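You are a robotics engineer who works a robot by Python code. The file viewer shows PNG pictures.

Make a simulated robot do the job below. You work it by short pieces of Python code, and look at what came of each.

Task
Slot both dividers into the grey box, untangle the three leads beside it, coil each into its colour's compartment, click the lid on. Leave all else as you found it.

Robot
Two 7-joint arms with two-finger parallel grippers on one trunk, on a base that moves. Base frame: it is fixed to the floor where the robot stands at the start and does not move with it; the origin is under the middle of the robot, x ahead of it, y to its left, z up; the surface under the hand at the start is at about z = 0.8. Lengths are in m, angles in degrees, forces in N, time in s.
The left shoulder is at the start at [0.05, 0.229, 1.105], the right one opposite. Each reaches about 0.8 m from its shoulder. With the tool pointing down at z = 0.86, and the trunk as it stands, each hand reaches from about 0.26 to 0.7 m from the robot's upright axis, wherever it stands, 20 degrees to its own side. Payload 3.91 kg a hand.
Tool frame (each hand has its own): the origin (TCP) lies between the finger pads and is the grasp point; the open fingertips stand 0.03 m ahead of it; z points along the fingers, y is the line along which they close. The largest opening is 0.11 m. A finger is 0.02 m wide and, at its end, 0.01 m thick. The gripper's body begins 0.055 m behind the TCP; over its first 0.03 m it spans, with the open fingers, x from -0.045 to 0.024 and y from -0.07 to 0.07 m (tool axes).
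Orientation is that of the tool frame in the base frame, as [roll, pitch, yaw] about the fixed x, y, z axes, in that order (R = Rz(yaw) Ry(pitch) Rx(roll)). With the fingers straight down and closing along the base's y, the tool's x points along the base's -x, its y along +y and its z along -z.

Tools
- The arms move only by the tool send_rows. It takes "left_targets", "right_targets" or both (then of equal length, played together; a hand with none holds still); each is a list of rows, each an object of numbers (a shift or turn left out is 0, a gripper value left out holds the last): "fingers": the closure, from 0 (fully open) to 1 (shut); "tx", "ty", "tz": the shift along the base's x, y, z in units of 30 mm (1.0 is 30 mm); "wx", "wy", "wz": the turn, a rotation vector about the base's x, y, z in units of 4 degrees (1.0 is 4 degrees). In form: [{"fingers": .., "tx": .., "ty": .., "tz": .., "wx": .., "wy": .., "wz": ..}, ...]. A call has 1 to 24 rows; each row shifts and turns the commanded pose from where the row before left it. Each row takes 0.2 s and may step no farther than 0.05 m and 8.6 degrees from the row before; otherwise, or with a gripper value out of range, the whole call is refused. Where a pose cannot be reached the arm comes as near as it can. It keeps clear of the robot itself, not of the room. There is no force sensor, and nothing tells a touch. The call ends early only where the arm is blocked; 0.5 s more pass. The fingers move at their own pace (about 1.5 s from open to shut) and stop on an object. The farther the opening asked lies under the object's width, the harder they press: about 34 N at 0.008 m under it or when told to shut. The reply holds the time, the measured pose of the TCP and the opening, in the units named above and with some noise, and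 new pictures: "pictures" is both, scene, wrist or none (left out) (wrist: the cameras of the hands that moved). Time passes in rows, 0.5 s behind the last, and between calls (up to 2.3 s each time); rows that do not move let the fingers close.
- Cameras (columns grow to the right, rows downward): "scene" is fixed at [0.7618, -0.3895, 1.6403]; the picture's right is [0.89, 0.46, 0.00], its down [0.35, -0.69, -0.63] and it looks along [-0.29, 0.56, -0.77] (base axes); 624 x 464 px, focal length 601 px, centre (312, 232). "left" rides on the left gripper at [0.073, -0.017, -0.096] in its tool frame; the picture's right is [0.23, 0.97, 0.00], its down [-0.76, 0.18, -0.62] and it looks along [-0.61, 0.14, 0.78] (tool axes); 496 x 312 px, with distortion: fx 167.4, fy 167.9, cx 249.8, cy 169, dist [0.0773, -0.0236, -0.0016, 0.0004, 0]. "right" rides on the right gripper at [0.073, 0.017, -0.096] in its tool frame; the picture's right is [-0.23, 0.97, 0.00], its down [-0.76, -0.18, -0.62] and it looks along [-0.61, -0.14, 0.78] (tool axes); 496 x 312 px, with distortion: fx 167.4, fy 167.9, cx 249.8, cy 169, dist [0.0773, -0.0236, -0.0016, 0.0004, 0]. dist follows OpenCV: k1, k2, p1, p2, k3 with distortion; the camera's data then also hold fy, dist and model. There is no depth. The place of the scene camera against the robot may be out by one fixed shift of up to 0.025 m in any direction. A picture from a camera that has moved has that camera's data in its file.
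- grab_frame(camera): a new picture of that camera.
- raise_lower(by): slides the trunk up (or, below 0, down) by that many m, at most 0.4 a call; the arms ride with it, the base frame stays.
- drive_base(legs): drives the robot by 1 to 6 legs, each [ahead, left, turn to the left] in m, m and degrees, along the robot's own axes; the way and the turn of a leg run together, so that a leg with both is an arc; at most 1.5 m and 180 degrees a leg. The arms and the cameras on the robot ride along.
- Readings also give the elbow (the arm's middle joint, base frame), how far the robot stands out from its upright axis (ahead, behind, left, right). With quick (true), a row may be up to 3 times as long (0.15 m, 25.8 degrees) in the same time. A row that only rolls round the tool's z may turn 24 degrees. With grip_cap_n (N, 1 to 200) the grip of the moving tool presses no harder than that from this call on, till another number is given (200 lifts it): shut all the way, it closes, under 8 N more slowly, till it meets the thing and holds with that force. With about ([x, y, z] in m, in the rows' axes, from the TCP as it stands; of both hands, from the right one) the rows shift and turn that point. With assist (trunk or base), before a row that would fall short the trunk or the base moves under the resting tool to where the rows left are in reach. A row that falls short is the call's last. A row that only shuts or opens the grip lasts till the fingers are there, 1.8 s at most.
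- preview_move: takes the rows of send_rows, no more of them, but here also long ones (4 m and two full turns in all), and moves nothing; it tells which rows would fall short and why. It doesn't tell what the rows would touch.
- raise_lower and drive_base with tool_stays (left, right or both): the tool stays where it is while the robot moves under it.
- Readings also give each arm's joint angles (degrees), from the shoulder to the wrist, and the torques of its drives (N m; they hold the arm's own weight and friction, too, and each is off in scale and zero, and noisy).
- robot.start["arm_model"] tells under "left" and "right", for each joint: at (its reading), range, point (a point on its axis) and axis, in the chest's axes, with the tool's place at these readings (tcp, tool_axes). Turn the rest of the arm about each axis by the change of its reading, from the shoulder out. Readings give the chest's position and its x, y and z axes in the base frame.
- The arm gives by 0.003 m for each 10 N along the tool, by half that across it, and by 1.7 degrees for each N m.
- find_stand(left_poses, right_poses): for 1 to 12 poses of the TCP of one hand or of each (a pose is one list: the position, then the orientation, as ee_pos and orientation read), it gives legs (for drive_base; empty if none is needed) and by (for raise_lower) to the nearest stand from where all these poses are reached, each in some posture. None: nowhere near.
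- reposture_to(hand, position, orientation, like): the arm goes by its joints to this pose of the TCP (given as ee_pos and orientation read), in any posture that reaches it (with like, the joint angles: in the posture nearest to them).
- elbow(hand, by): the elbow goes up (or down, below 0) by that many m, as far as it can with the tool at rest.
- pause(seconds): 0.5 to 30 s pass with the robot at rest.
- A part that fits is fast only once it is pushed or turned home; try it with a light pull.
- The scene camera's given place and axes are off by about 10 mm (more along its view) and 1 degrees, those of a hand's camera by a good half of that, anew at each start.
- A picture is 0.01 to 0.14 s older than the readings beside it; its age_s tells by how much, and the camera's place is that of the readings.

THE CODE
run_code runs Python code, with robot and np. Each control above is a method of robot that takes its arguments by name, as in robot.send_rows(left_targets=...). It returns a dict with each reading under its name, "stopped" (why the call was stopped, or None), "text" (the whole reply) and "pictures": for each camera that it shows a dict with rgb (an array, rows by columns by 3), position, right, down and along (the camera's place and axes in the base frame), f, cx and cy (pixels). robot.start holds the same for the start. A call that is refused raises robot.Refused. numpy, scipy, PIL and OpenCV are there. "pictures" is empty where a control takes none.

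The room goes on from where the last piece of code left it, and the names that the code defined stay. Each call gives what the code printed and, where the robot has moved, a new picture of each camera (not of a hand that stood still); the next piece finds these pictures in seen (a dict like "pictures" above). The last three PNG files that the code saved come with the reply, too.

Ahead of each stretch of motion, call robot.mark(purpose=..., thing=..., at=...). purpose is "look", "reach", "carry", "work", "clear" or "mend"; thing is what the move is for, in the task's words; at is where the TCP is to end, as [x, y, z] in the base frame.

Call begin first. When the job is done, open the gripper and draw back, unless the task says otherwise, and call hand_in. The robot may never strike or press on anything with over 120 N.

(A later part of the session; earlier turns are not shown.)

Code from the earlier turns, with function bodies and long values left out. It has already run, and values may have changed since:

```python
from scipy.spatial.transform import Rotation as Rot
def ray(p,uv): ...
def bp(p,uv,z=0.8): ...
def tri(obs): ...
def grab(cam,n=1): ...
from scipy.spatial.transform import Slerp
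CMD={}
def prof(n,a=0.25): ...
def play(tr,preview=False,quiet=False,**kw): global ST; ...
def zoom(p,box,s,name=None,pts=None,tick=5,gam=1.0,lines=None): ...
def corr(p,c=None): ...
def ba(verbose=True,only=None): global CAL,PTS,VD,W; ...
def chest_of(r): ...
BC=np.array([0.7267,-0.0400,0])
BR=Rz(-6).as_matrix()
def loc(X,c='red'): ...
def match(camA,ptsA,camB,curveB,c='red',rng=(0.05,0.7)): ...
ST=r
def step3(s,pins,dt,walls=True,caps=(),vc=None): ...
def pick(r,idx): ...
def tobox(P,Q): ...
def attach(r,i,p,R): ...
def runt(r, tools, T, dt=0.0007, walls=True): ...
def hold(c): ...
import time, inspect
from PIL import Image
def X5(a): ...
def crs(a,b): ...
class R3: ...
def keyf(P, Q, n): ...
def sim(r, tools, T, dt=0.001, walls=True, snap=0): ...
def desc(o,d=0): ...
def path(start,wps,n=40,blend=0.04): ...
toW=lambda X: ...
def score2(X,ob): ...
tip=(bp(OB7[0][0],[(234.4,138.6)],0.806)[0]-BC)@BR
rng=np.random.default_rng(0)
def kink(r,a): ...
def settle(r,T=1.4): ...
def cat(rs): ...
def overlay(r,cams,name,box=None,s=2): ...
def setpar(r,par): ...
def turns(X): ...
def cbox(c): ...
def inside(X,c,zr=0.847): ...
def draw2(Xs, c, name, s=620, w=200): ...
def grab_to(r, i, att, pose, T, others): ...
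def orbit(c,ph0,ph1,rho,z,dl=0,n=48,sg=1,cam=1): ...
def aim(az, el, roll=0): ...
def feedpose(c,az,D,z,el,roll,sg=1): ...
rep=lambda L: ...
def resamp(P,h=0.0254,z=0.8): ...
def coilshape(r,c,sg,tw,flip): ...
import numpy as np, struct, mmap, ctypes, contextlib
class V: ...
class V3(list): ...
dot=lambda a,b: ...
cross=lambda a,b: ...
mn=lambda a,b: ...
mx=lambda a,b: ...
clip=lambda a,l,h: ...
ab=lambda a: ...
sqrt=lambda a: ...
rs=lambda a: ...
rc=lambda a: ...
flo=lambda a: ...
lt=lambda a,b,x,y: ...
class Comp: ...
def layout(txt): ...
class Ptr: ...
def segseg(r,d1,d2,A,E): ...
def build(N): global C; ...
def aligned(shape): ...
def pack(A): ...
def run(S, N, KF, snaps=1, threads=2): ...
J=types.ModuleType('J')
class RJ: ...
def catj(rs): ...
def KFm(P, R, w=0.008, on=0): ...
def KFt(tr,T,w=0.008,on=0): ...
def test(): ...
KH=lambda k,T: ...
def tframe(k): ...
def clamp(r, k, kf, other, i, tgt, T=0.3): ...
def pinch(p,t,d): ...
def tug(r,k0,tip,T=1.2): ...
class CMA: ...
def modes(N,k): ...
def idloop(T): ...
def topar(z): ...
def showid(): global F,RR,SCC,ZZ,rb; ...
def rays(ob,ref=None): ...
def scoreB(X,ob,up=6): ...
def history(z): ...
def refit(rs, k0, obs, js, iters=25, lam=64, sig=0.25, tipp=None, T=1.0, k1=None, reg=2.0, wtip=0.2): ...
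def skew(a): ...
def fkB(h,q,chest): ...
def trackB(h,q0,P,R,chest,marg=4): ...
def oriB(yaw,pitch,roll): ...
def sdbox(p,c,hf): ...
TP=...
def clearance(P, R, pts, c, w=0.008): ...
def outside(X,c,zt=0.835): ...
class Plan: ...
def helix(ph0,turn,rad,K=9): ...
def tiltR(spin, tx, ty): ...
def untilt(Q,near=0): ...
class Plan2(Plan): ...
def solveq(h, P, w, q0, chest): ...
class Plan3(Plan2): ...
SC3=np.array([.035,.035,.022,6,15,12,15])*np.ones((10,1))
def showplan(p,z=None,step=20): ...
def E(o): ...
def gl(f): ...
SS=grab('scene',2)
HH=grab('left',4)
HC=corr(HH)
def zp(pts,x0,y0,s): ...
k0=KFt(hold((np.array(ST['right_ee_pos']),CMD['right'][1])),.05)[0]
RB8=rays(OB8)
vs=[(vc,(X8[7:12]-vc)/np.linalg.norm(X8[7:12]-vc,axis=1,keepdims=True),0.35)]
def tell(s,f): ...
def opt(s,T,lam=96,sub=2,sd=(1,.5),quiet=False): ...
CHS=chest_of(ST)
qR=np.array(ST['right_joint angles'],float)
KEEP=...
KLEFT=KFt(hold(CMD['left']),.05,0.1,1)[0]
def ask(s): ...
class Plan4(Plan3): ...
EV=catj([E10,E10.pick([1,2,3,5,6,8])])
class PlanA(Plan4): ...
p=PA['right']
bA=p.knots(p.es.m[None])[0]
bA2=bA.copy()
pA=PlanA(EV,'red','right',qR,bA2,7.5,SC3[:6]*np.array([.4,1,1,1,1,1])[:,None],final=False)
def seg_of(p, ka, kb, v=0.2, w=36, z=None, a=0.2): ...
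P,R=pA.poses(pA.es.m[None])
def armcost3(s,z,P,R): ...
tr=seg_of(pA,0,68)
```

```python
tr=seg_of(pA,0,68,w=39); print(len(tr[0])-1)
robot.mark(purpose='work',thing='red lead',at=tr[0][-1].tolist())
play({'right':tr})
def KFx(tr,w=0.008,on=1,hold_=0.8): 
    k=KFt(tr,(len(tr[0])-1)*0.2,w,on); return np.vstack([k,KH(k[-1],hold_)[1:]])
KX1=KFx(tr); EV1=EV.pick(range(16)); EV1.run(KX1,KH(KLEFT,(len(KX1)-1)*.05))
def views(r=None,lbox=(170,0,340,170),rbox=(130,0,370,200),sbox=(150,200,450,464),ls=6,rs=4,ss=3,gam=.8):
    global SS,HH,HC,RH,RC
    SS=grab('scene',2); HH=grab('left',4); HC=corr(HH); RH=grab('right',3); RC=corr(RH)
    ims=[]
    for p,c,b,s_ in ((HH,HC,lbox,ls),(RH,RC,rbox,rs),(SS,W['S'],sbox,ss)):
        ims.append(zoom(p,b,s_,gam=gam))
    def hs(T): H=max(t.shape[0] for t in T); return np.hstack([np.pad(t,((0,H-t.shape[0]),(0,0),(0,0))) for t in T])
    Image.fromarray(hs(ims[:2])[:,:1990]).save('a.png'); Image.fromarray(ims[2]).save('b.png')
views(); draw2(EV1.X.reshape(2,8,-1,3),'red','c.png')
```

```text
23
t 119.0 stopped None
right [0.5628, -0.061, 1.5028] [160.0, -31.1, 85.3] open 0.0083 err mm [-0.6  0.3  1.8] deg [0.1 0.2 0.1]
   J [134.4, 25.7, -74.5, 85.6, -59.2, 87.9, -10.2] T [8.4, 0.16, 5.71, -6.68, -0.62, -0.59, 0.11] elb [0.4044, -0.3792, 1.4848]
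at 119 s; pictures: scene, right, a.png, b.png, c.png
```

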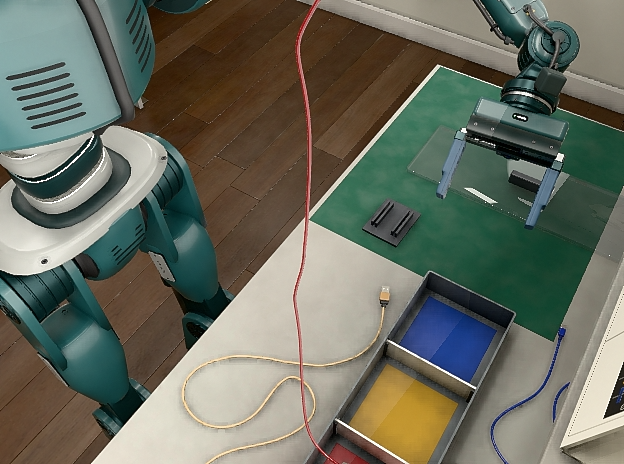

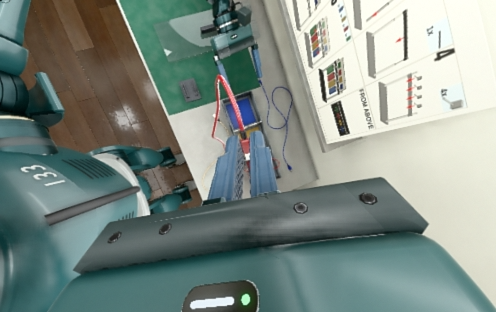

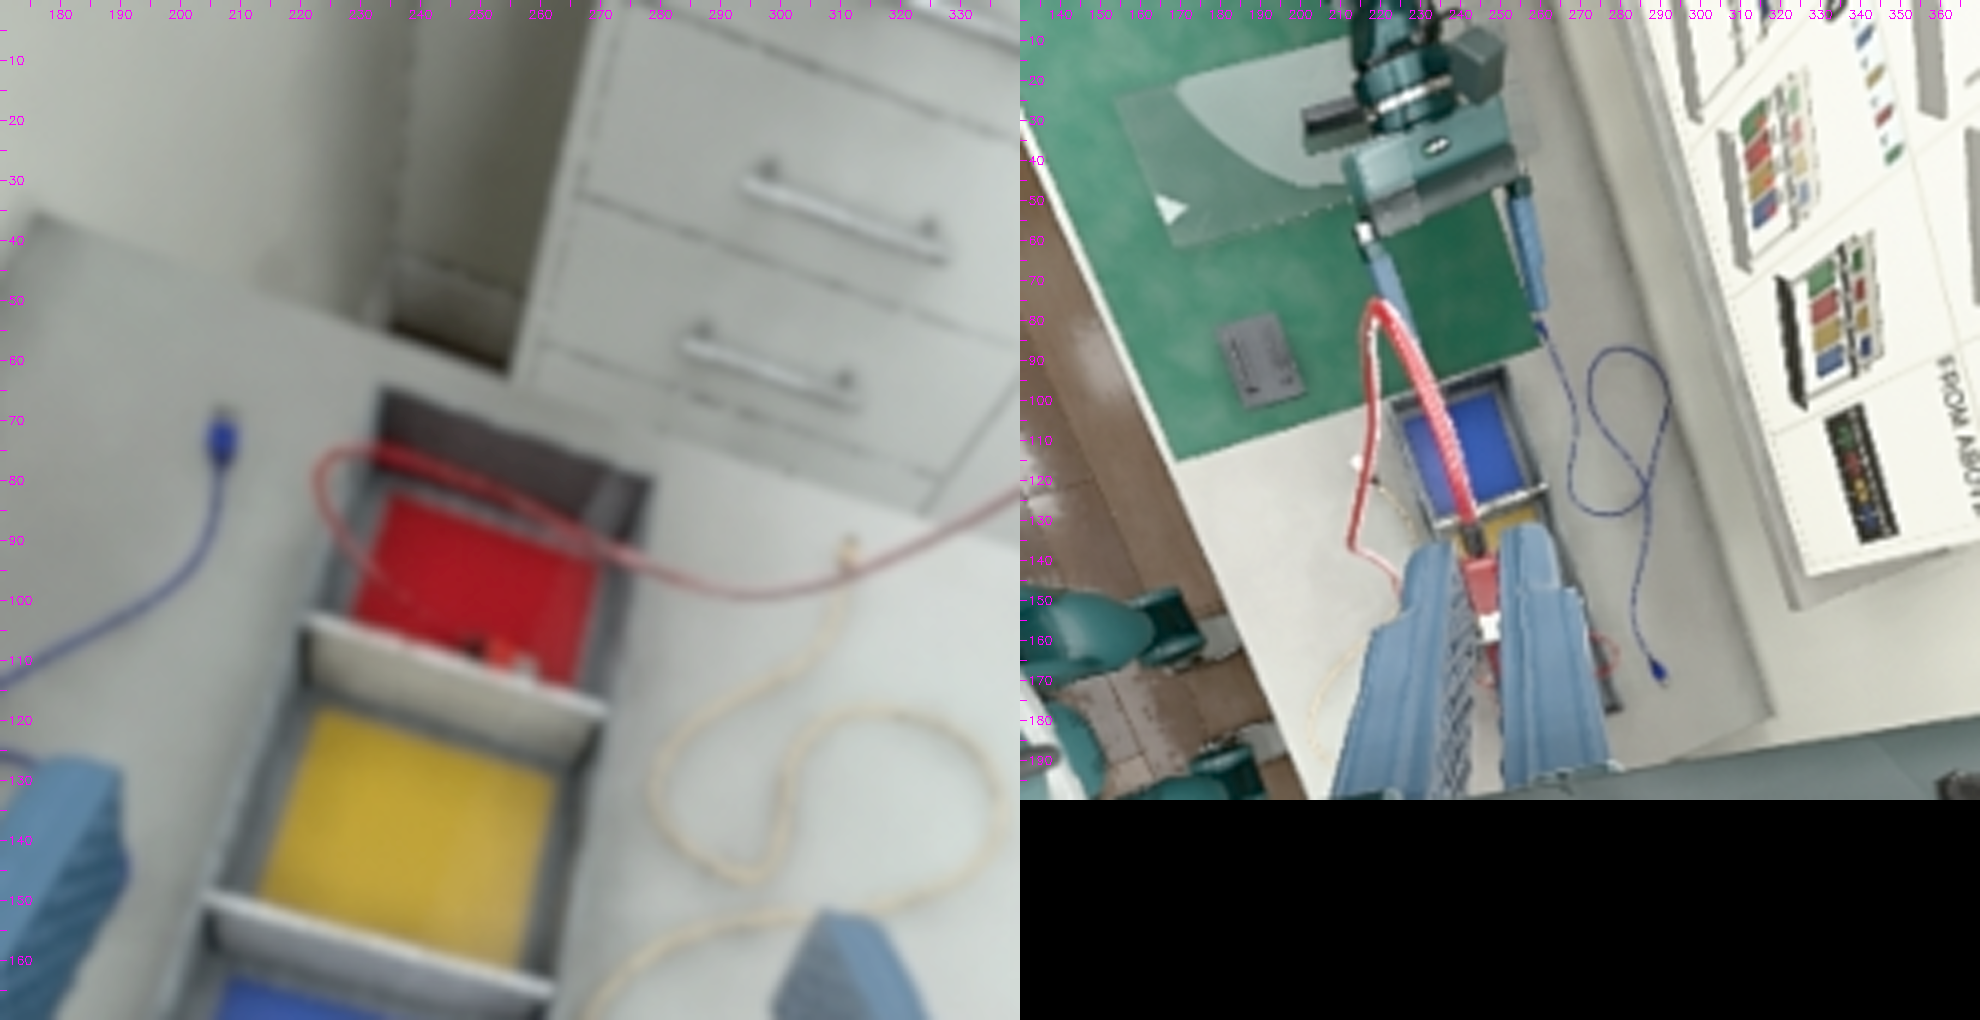

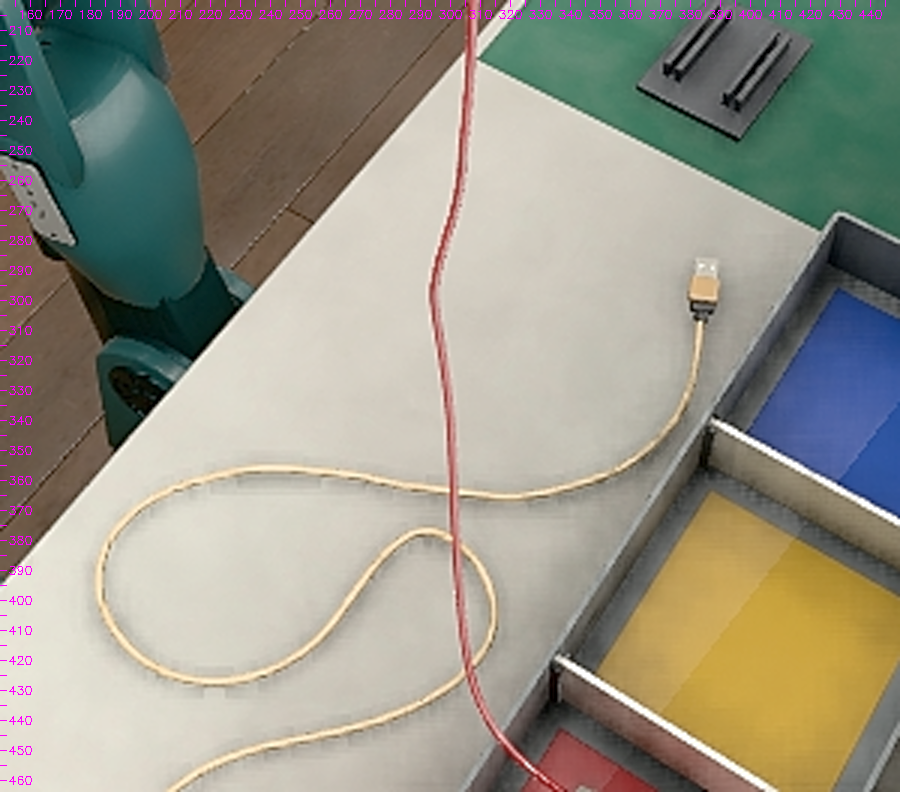

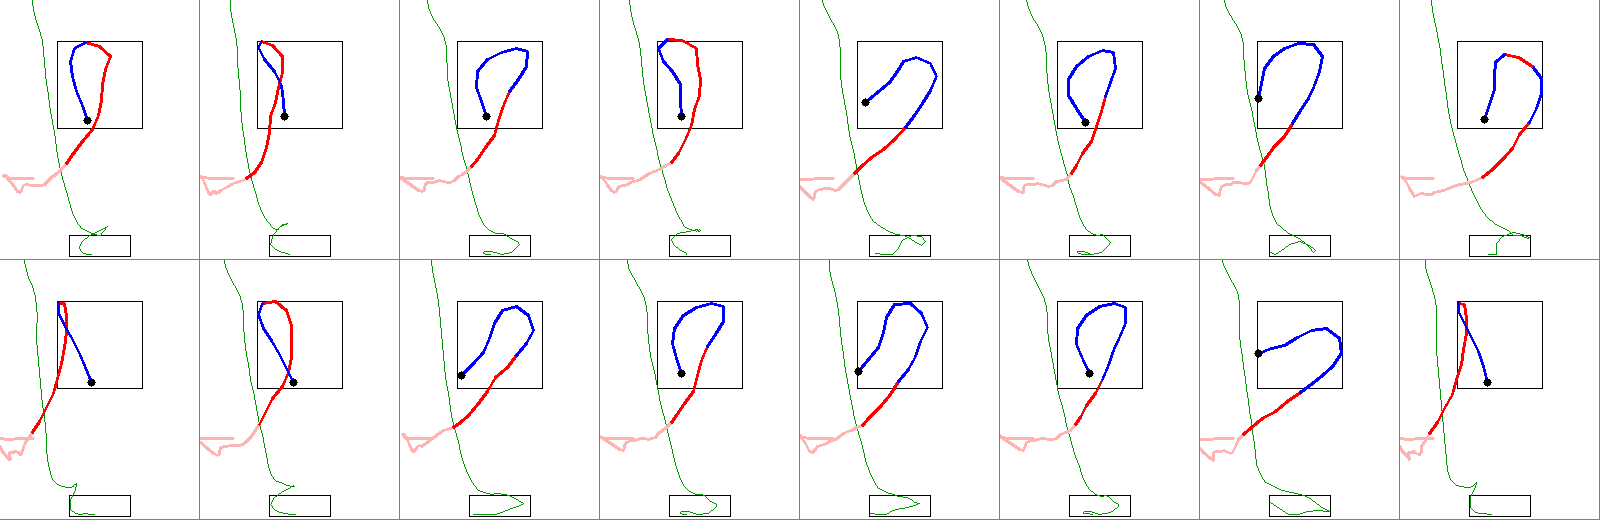

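```python
L9=zp([(1020,492),(950,527),(880,562),(810,590),(750,597),(690,587),(620,560),(550,523),(480,487),(420,462),(370,451),(335,457),(318,480),(327,515),(360,560),(410,608),(470,648),(528,672)],170,0,6)
R9=zp([(1365,470),(1352,545),(1380,562),(1398,585),(1600,637),(1617,655),(1605,678),(1488,680)],130-255,0,4)
def rowtrace(p,x0,ys,win=14,f=lambda a:a[...,0]-(a[...,1]+a[...,2])/2):
    a=f(p['rgb'].astype(float)); out=[]; x=x0; keep=set(ys)
    for y in range(ys[0],ys[-1]+1):
        lo=int(x-win/2); w=a[y,lo:lo+win+1]; w=np.maximum(0,w-(w.max()+np.median(w))/2); x=lo+(w*np.arange(len(w))).sum()/(w.sum()+1e-9)
        if y in keep: out.append((round(x+.5,1),y+.5))
    return out
S9=rowtrace(SS,316,list(range(2,445,26)))+[(330,458)]; print(S9)
OB9=[(HC,L9),(RC,R9),(W['S'],S9)]; RB9=rays(OB9); RB9[1]=RB9[1][:2]+(0.5,)
print(np.array([scoreB(EV1.X,[o]) for o in RB9]).round())
_=match(RC,R9[4:],HC,L9,rng=(0.5,1.0))
Image.fromarray(zoom(RH,(280,0,496,160),7,gam=1.6)).save('a.png')
```

```text
[(np.float64(316.0), 2.5), (np.float64(301.6), 28.5), (np.float64(297.3), 54.5), (np.float64(301.8), 80.5), (np.float64(306.4), 106.5), (np.float64(308.6), 132.5), (np.float64(309.0), 158.5), (np.float64(308.1), 184.5), (np.float64(306.7), 210.5), (np.float64(305.4), 236.5), (np.float64(302.8), 262.5), (np.float64(295.9), 288.5), (np.float64(296.6), 314.5), (np.float64(300.0), 340.5), (np.float64(301.1), 366.5), (np.float64(302.6), 392.5), (np.float64(305.7), 418.5), (np.float64(315.6), 444.5), (330, 458)]
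[[ 9. 17.  8.  7. 15. 11. 12. 11. 26. 10. 10.  7. 10.  7. 21. 26.]
 [18. 20. 18. 16. 18. 17. 11. 19. 24. 15. 19. 17. 15. 18. 25. 24.]
 [14. 12. 16. 12. 16. 18. 14. 23. 14. 14. 10. 14. 11. 16. 15. 13.]]
(275.0, 159.25) [0.054 0.031 0.898] 0.0 [232.  75.]
(279.25, 163.75) [ 0.082 -0.003  0.848] 0.0 [223.  79.]
(276.25, 169.5) [ 0.057 -0.022  0.854] 0.0 [234.  76.]
(247.0, 170.0) [-0.08   0.03   0.884] 0.0 [283.  97.]
at 119 s; pictures: a.png
```

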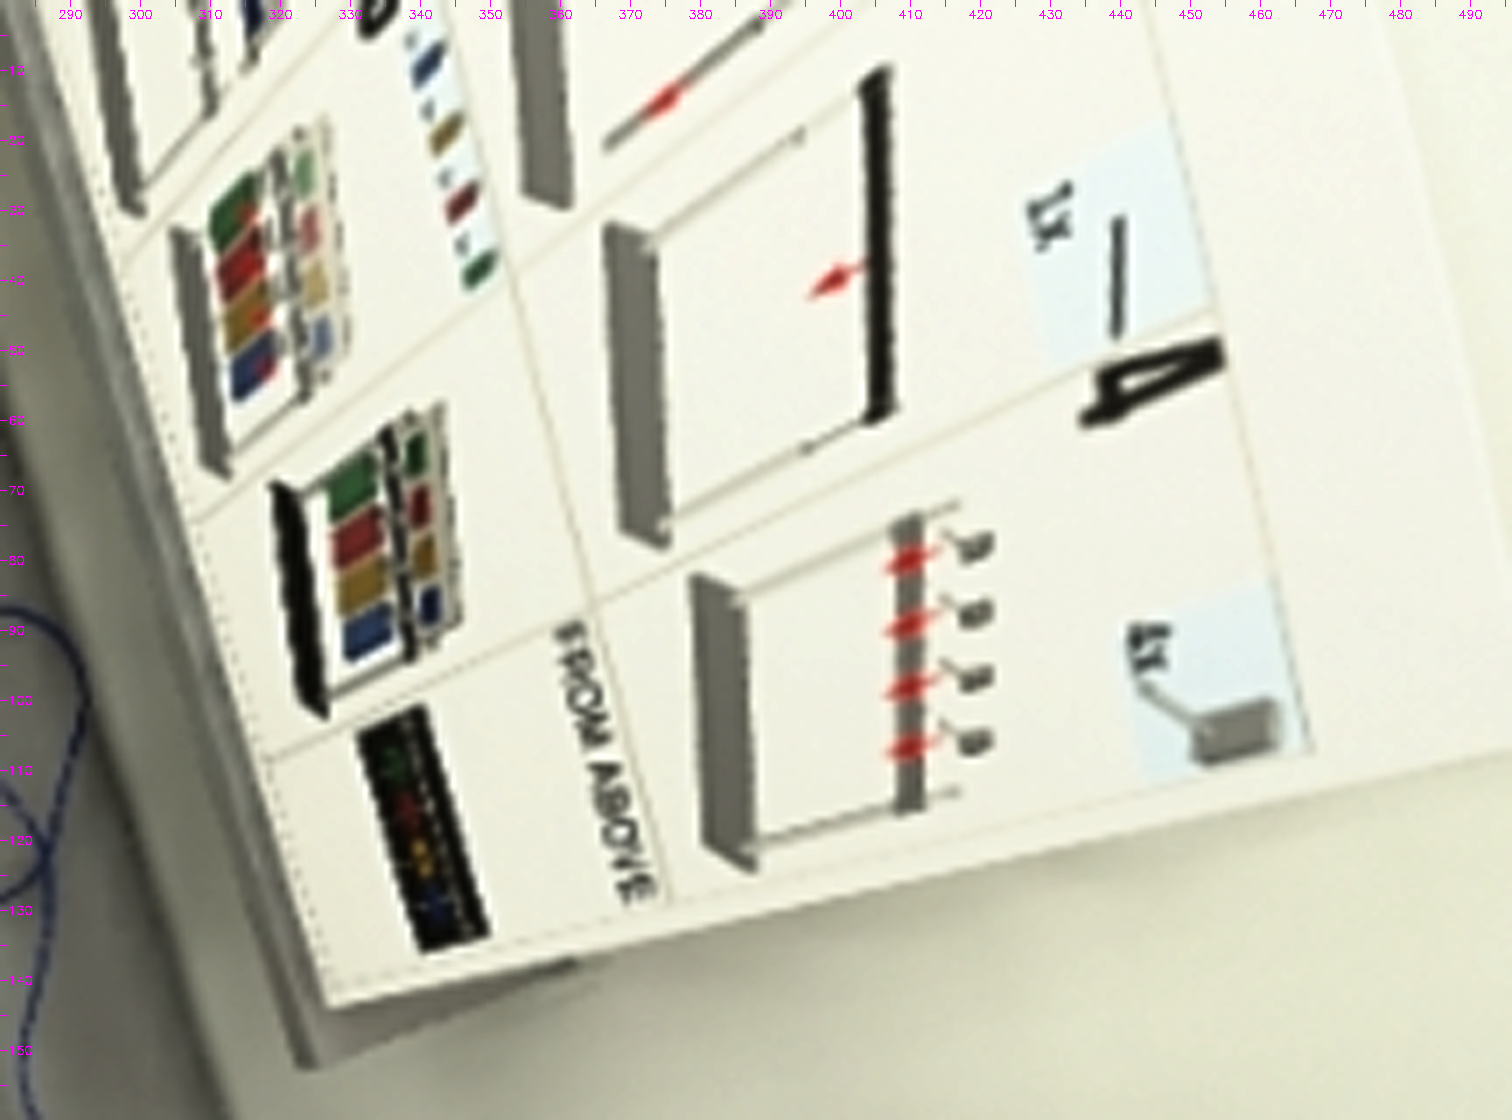

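```python
Xc,e=tri([(RC,(327,143.5)),(W['S'],(562,445.5))]); print((Xc-BC)@BR,e); v0=((Xc-BC)@BR)[1]
def onv(cam,uv,v0):
    d=ray(cam,uv)[0]@BR; o=(cam['position']-BC)@BR; return o+d*(v0-o[1])/d[1]
for uv in [(360,136),(400,127),(450,116.5),(495,106.5),(324,152.5),(361,137.5)]: print(uv,onv(RC,uv,v0).round(3))
print(loc(RC['position']))
Image.fromarray(zoom(RH,(0,0,496,312),3,gam=1.3)).save('a.png')
```

```text
[ 0.1481 -0.0981  1.1428] [0.001, 0.001]
(360, 136) [ 0.177 -0.098  1.236]
(400, 127) [ 0.196 -0.098  1.315]
(450, 116.5) [ 0.206 -0.098  1.386]
(495, 106.5) [ 0.217 -0.098  1.43 ]
(324, 152.5) [ 0.054 -0.098  1.262]
(361, 137.5) [ 0.156 -0.098  1.26 ]
[[-0.178  0.111  1.624]]
at 119 s; pictures: a.png
```

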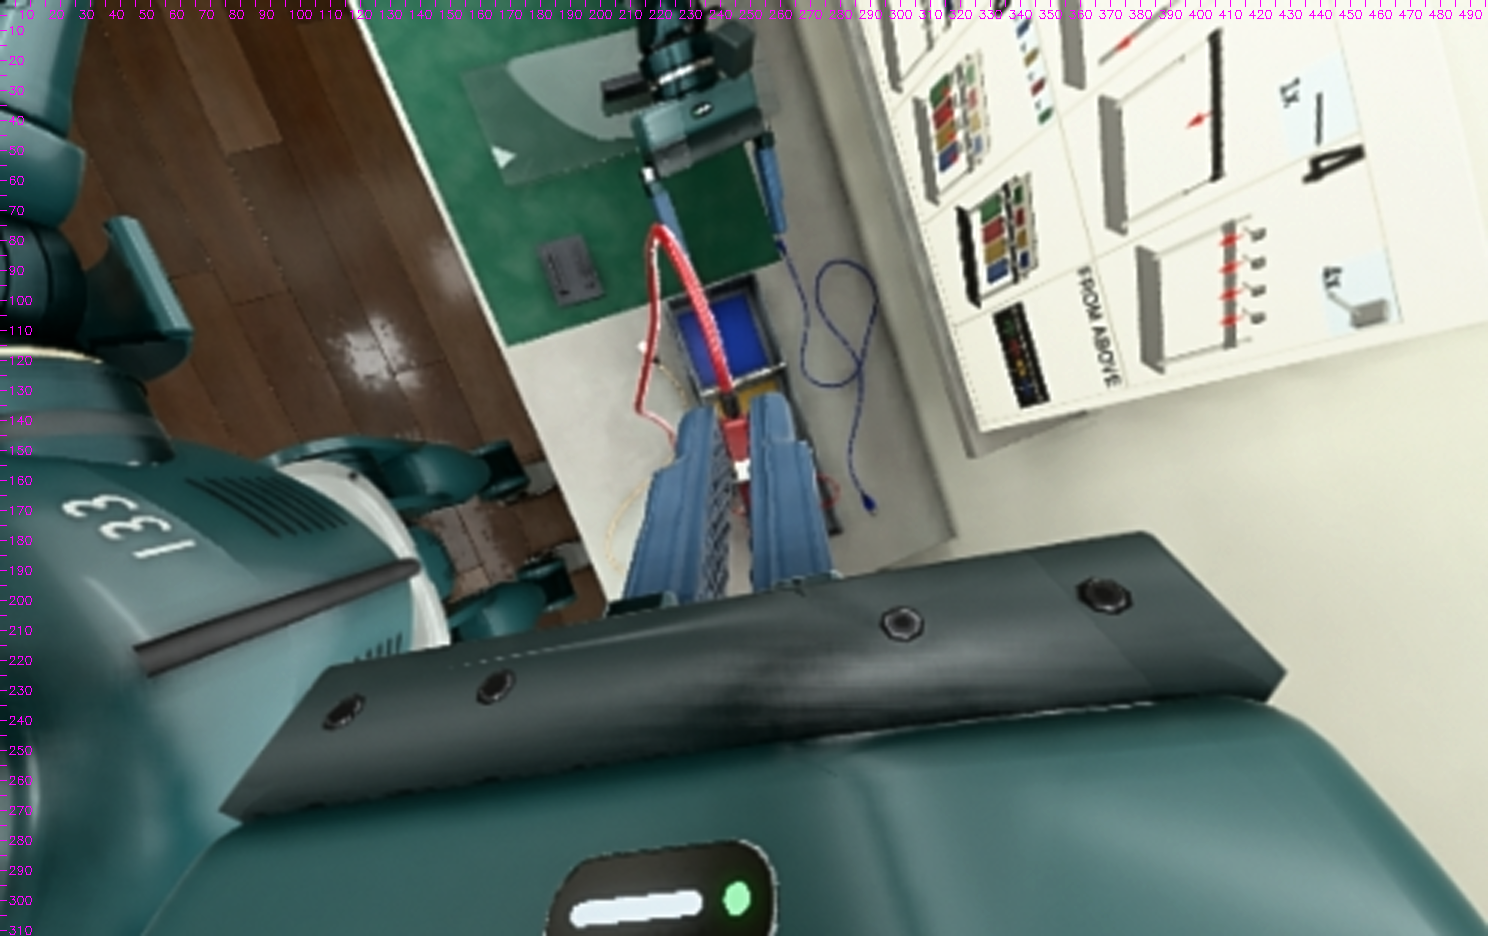

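```python
def clearance(P,R,pts,c,w=0.008):
    hp=(P[...,None,:]+TP@R.swapaxes(-1,-2)-BC)@BR; ap=(np.stack([pts[...,5,:],(pts[...,5,:]+pts[...,3,:])/2,pts[...,3,:],(pts[...,5,:]+P)/2],-2)-BC)@BR
    fp=(P[...,None,:]+np.array([[x,y*(w/2+(0.011 if z>0.02 else .02)),z] for x in(-.011,.011) for y in(-1,1) for z in(0.03,0.005,-0.02)])@R.swapaxes(-1,-2)-BC)@BR
    A=np.concatenate([hp,fp,ap],-2); rad=np.r_[np.zeros(len(TP)+12),.055,.055,.06,.05]; As=A.copy(); As[...,0]-=0.22*np.maximum(0,A[...,2]-1.16)
    d=np.minimum.reduce([sdbox(As,[0.34,0.33,1.46],[0.2,0.465,0.35])-0.03,np.linalg.norm(A-(np.array([.765,-.39,1.63])-BC)@BR,axis=-1)-0.11,0.26-A[...,0],sdbox(A,[0.25,0.3,1.85],[0.165,0.54,0.02])-0.03])-rad
    d1=np.minimum(d.min(-1),hp[...,2].min(-1)-0.86); L=fp-cbox(c)*[1,1,0]
    d2=np.maximum(L[...,2]-0.853,np.minimum(0.064-abs(L[...,:2]).max(-1),L[...,2]-0.808)).min(-1)
    return np.minimum(d1,d2)
def vary(rs,z,md):
    # material and rest-shape changes z applied to the models rs
    par=rs.par.copy(); ky=par[:,1]/par[:,0]; par[:,0]=np.minimum(3e-3,par[:,0]*np.exp(.1*z[:,0])); par[:,1]=par[:,0]*ky*np.exp(.2*z[:,1]); par[:,2]*=np.exp(.2*z[:,2]); par[:,3]=np.minimum(2,par[:,3]*np.exp(.2*z[:,3])); par[:,4]=np.clip(par[:,4]*np.exp(.25*z[:,4]),.2,1.6)
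    rs.setpar(par); k=len(md); d=np.stack([z[:,5:5+k]@md,z[:,5+k:5+2*k]@md,z[:,5+2*k:5+3*k]@md*.5],-1); rs.n('O0')[:,:rs.N-1]+=d; rs.n('Oi')[:,:rs.N-1]+=d; return rs
def smoother(rs,run,md,T,lam=64,reg=3.0,sd=(1,.35)):
    M=len(rs.S); n=5+3*len(md); Es=[CMA(np.zeros(n),1,lam) for m in range(M)]; best=[(1e9,)]*M; t0=time.time()
    while time.time()-t0<T:
        for e in Es: e.sig*=np.interp(time.time()-t0,[0,T],sd)/e.sd.mean()
        z=np.vstack([e.ask() for e in Es]); r=vary(rs.pick(np.repeat(range(M),lam)),z,md); sc,wt=run(r); f=np.nan_to_num(sc@wt/wt.sum()+reg*(z**2).mean(1),nan=999).reshape(M,lam)
        for m in range(M):
            tell(Es[m],f[m]); j=f[m].argmin()
            if f[m,j]<best[m][0]: best[m]=(f[m,j],sc[m*lam+j],r.pick([m*lam+j]),z[m*lam+j])
    print('iterations',Es[0].it)
    for b in best: print(round(b[0],1),b[1].round(),(b[2].par[0]*[1000,1,1,1,1,1,1]).round(3))
    return catj([b[2] for b in best]),np.array([b[0] for b in best]),np.array([b[3] for b in best])
jj=np.arange(41); cen=np.r_[2,6,10,14,18,22,25,28,30.5,33,35,37,39]; wd=np.gradient(cen)*.6; MD2=np.exp(-.5*((jj[None]-cen[:,None])/wd[:,None])**2)*np.where(cen>26,0.07,0.035)[:,None]
tip9=(bp(HC,[L9[-1]],0.807)[0]-BC)@BR; print(tip9-tip); KX1f=KFx(tr,on=0)[np.r_[0:len(KX1):2]][:-2]
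def run89(r):
    r.g('damp')[:]=1-8*J.DT; r.run(KH(k0,.6)); r.g('damp')[:]=1-3*J.DT; sc=[scoreB(r.X,[o]) for o in RB8+vs]+[1000*np.linalg.norm(r.X[:,-1]-tip,axis=1)]
    r.run(KX1f); r.run(KH(KX1f[-1],.5)); sc+=[scoreB(r.X,[o]) for o in RB9]+[1000*np.linalg.norm(r.X[:,-1]-tip9,axis=1)]
    return np.array(sc).T,np.array([.6,.6,.6,.6,.2,2,1.5,1.5,.5])
F9,f9,z9=smoother(EV.pick([0,1,2,3,5,6,7,9,10,11,12,13]),run89,MD2,240,lam=48,reg=1.5); draw2(F9.X.reshape(2,6,-1,3),'red','c.png')
```

```text
[ 0.0032 -0.0014  0.001 ]
iterations 167
6.1 [ 3.  6.  5.  3. 16.  3.  2.  4. 20.] [1.499 0.045 0.275 1.161 0.956 0.    0.   ]
6.1 [ 4.  5.  6.  2.  8.  3.  2.  5. 12.] [1.415 0.048 0.394 1.011 0.702 0.08  0.   ]
5.2 [ 3.  7.  4.  2.  2.  4.  3.  4. 15.] [1.578 0.053 0.236 1.057 0.747 0.    0.5  ]
5.3 [4. 3. 5. 2. 4. 3. 4. 5. 7.] [1.814 0.047 0.483 0.858 0.709 0.12  0.   ]
5.3 [ 4.  5.  4.  1.  2.  3.  4.  4. 20.] [1.766 0.054 0.26  0.913 0.944 0.    0.5  ]
4.9 [ 5.  4.  5.  2.  7.  2.  3.  4. 10.] [1.647 0.058 0.346 1.097 0.944 0.    0.   ]
5.7 [3. 7. 4. 3. 5. 4. 3. 6. 5.] [1.692 0.053 0.341 1.06  0.877 0.08  0.   ]
6.1 [ 3.  5.  4.  4. 15.  4.  2.  4. 19.] [1.751 0.054 0.354 1.166 1.223 0.    1.   ]
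6.0 [ 4.  5.  6.  2.  9.  3.  2.  5. 16.] [1.483 0.05  0.385 1.175 0.526 0.08  0.   ]
5.3 [ 5.  6.  4.  2.  2.  3.  3.  4. 18.] [1.731 0.052 0.327 1.143 0.815 0.    0.5  ]
5.2 [ 4.  4.  6.  1.  5.  2.  3.  4. 11.] [1.698 0.05  0.523 0.953 0.569 0.12  0.   ]
5.5 [ 4.  6.  4.  2.  4.  3.  3.  4. 22.] [1.584 0.051 0.269 1.042 0.706 0.    0.5  ]
at 119 s; pictures: c.png
```

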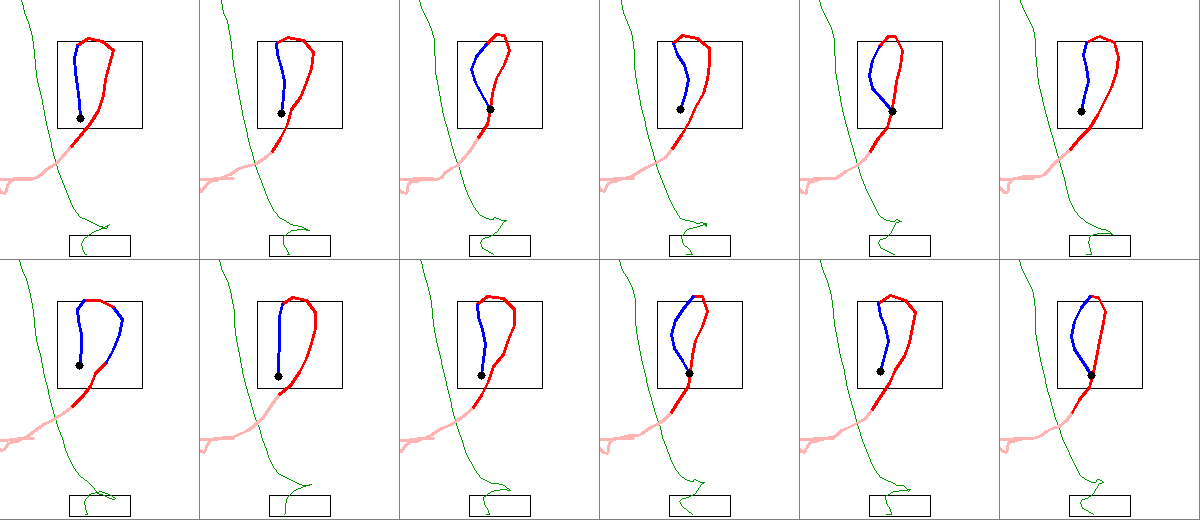

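```python
CHS=chest_of(ST); qR=np.array(ST['right_joint angles'],float)
bA=pA.knots(pA.es.m[None])[0]; print(bA.round(2))
EW=catj([F9,F9.pick([1,3,5,6])]); par=EW.par.copy(); par[12:,1]*=.75; EW.setpar(par); EW.g('mus')[:]*=rng.uniform(.5,1.1,16); EW.run(KH(KX1[-1],.5))
starts={'on':np.vstack([[-0.11,0.11,1.47,-90,-50,70,15],bA[3],(bA[3]+bA[4])/2,bA[4:]]),
 'low':np.array([[-0.13,0.2,1.38,-85,-50,75,20],[0.0,0.12,1.36,-100,-45,55,60],[0.06,-0.08,1.36,-105,-35,35,100],[0.05,-0.26,1.27,-110,-30,25,123],[-0.15,-0.2,1.2,-116,-30,45,134]]),
 'up':np.array([[-0.17,0.05,1.56,-85,-55,85,0],[-0.12,0.17,1.47,-90,-50,65,30],[0.02,0.03,1.42,-105,-40,50,70],[0.08,-0.25,1.28,-110,-30,22,120],[-0.15,-0.2,1.2,-116,-30,45,134]]),
 'fr':np.array([[-0.2,-0.05,1.47,-85,-55,85,0],[-0.17,0.15,1.42,-90,-50,70,30],[0.0,0.08,1.4,-105,-40,50,70],[0.08,-0.25,1.28,-110,-30,22,120],[-0.15,-0.2,1.2,-116,-30,45,134]])}
PB={}
for nm,b in starts.items():
    p=PlanA(EW,'red','right',qR,b,6.5,SC3[:5],final=False); p.sched=[]; p.keep=KEEP; p.other=KLEFT; p.wtab=.15; p.opt(110,sd=(1,.45),quiet=True); print(nm,end=' '); p.rep(); PB[nm]=p
```

```text
[[  -0.02   -0.01    1.55  -92.66 -100.85   81.28 -103.4 ]
 [  -0.16    0.1     1.51  -90.32  -60.33   85.08  -57.53]
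 [  -0.12    0.08    1.49  -95.95  -43.47   72.96    2.85]
 [   0.04   -0.04    1.36 -111.15  -36.84   48.15   76.6 ]
 [   0.09   -0.25    1.28 -114.18  -29.9    19.39  123.1 ]
 [  -0.15   -0.21    1.21 -115.56  -30.06   47.04  133.68]]
on it 105 f 1.39 arm 0.41 [2 0 2 0 9 0 1 3 0 6 1 3 0 0 0 0] [1.2 1.2 1.3 1.2 1.3 1.3 1.2 1.2 1.2 1.4 1.1 1.4 1.1 1.2 1.3 1.2]
low it 110 f 1.32 arm 0.35 [3 0 0 0 7 2 0 4 0 3 0 0 0 0 0 0] [1.2 1.2 1.4 1.2 1.4 1.2 1.2 1.2 1.2 1.4 1.1 1.4 1.2 1.2 1.3 1.2]
up it 110 f 1.80 arm 0.30 [ 3  0 17  0 11  0  0  0  0 11  0 17  3  2  0  0] [1.2 1.1 1.4 1.1 1.4 1.2 1.2 1.2 1.1 1.3 1.1 0.3 1.2 1.1 1.2 1.2]
fr it 100 f 1.40 arm 0.44 [3 0 4 0 7 0 0 4 2 0 0 0 0 0 2 0] [1.2 1.2 1.3 1.2 1.3 1.2 1.3 1.3 1.2 1.3 1.1 1.4 1.1 1.1 1.2 1.2]
at 119 s; pictures: none, as the robot has not moved
```

```python
p=PB['low']; p.opt(240,sd=(.6,.3),sub=4,quiet=True); p.rep(); showplan(p,step=13); draw2(p.S[[1,3,4,5,7],0][:,[0,1,2,3,4,5,6,7,9,10]],'red','a.png',w=190)
r=play({'right':seg_of(p,0,p.n)},preview=True)
```

```text
it 236 f 1.08 arm 0.33 [3 0 0 0 5 0 0 3 0 8 0 0 0 0 0 0] [1.2 1.2 1.4 1.2 1.3 1.3 1.2 1.2 1.2 1.3 1.1 1.4 1.2 1.2 1.3 1.2]
0 [-0.161  0.102  1.503] [-100.   20.   30.] [134.  26. -74.  86. -59.  88. -10.]
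26 [-0.103  0.125  1.44 ] [-142.   13.   45.] [127.  30. -86.  89. -50.  65.  22.]
52 [-0.06  -0.041  1.461] [-221.   17.   69.] [120.  56. -86.  88. -30.  61.  72.]
78 [ 0.064 -0.192  1.302] [-299.   52.   54.] [104.  67. -96.  84. -33.  37. 105.]
104 [-0.096 -0.223  1.252] [-306.   30.   59.] [ 109.   90. -100.  103.  -33.   58.  120.]
130 [-0.195 -0.18   1.203] [-289.   10.   54.] [106.  98. -98. 119. -40.  69. 118.]
clear 0.017 at 48 lim [0. 0. 0. 0. 0. 0. 0.]
40 rows: every row is in reach
at 119 s; pictures: scene, a.png
```

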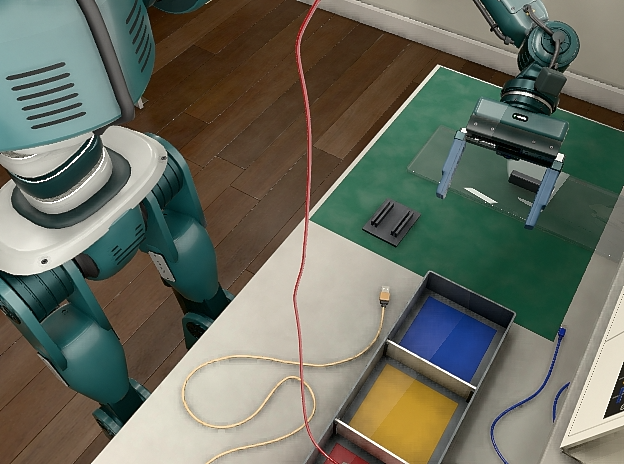

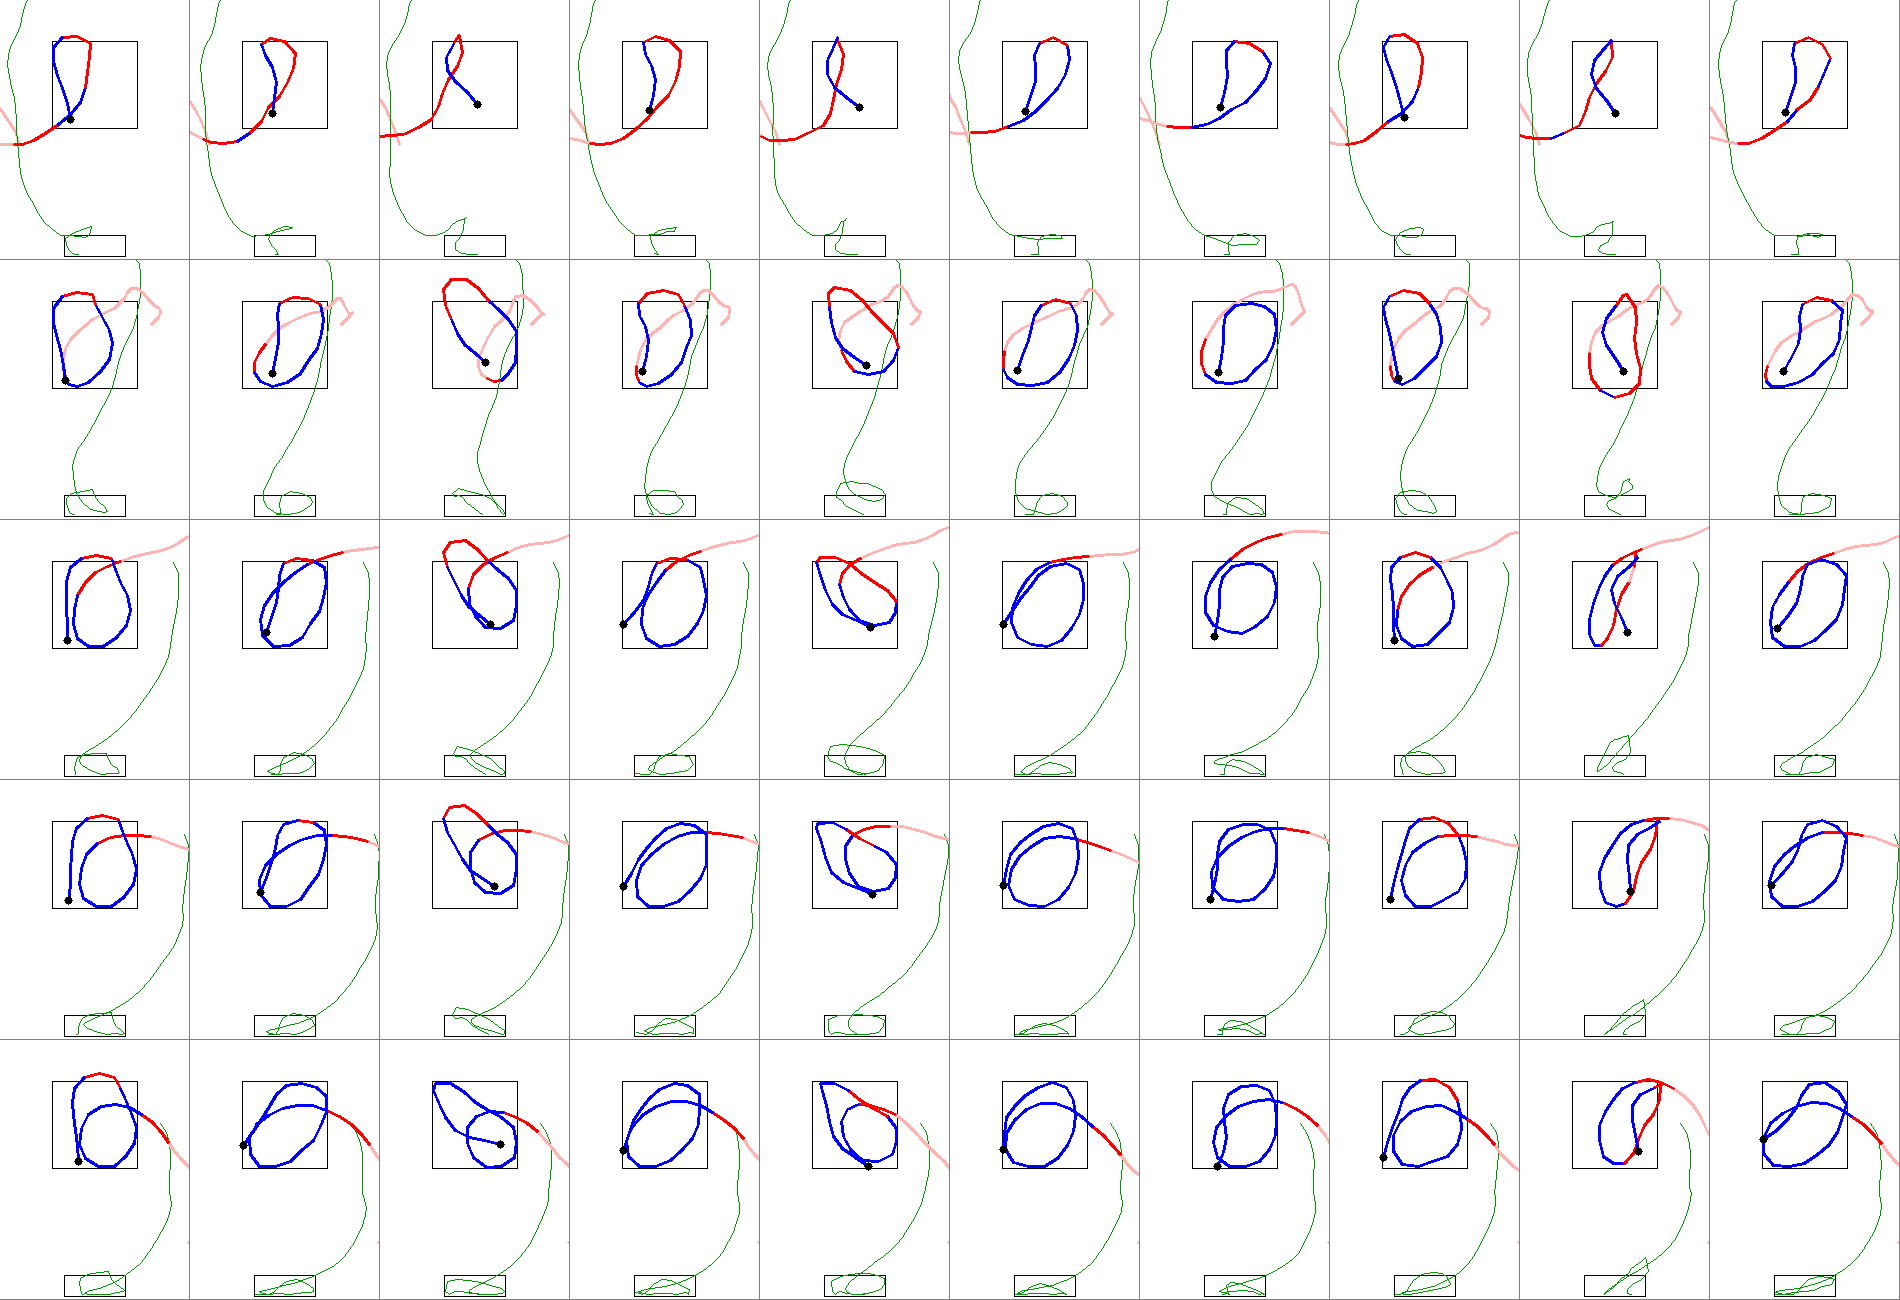

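```python
pB=p; tr2=seg_of(pB,0,70,w=39); print(len(tr2[0])-1)
robot.mark(purpose='work',thing='red lead',at=tr2[0][-1].tolist())
play({'right':tr2})
KX2=KFx(tr2); EW2=EW.pick(range(16)); EW2.run(KX2,KH(KLEFT,(len(KX2)-1)*.05))
views(); draw2(EW2.X.reshape(2,8,-1,3),'red','c.png')
```

```text
29
t 125.7 stopped None
right [0.7494, -0.3359, 1.3585] [-113.7, 57.3, -63.2] open 0.0083 err mm [ 0.1 -1.2  1.1] deg [ 0.2  0.2 -0.3]
   J [108.1, 63.4, -93.4, 83.7, -31.1, 41.2, 97.8] T [10.31, -2.96, 9.99, -1.96, 0.47, -0.8, 0.12] elb [0.3367, -0.5259, 1.328]
at 126 s; pictures: scene, right, a.png, b.png, c.png
```

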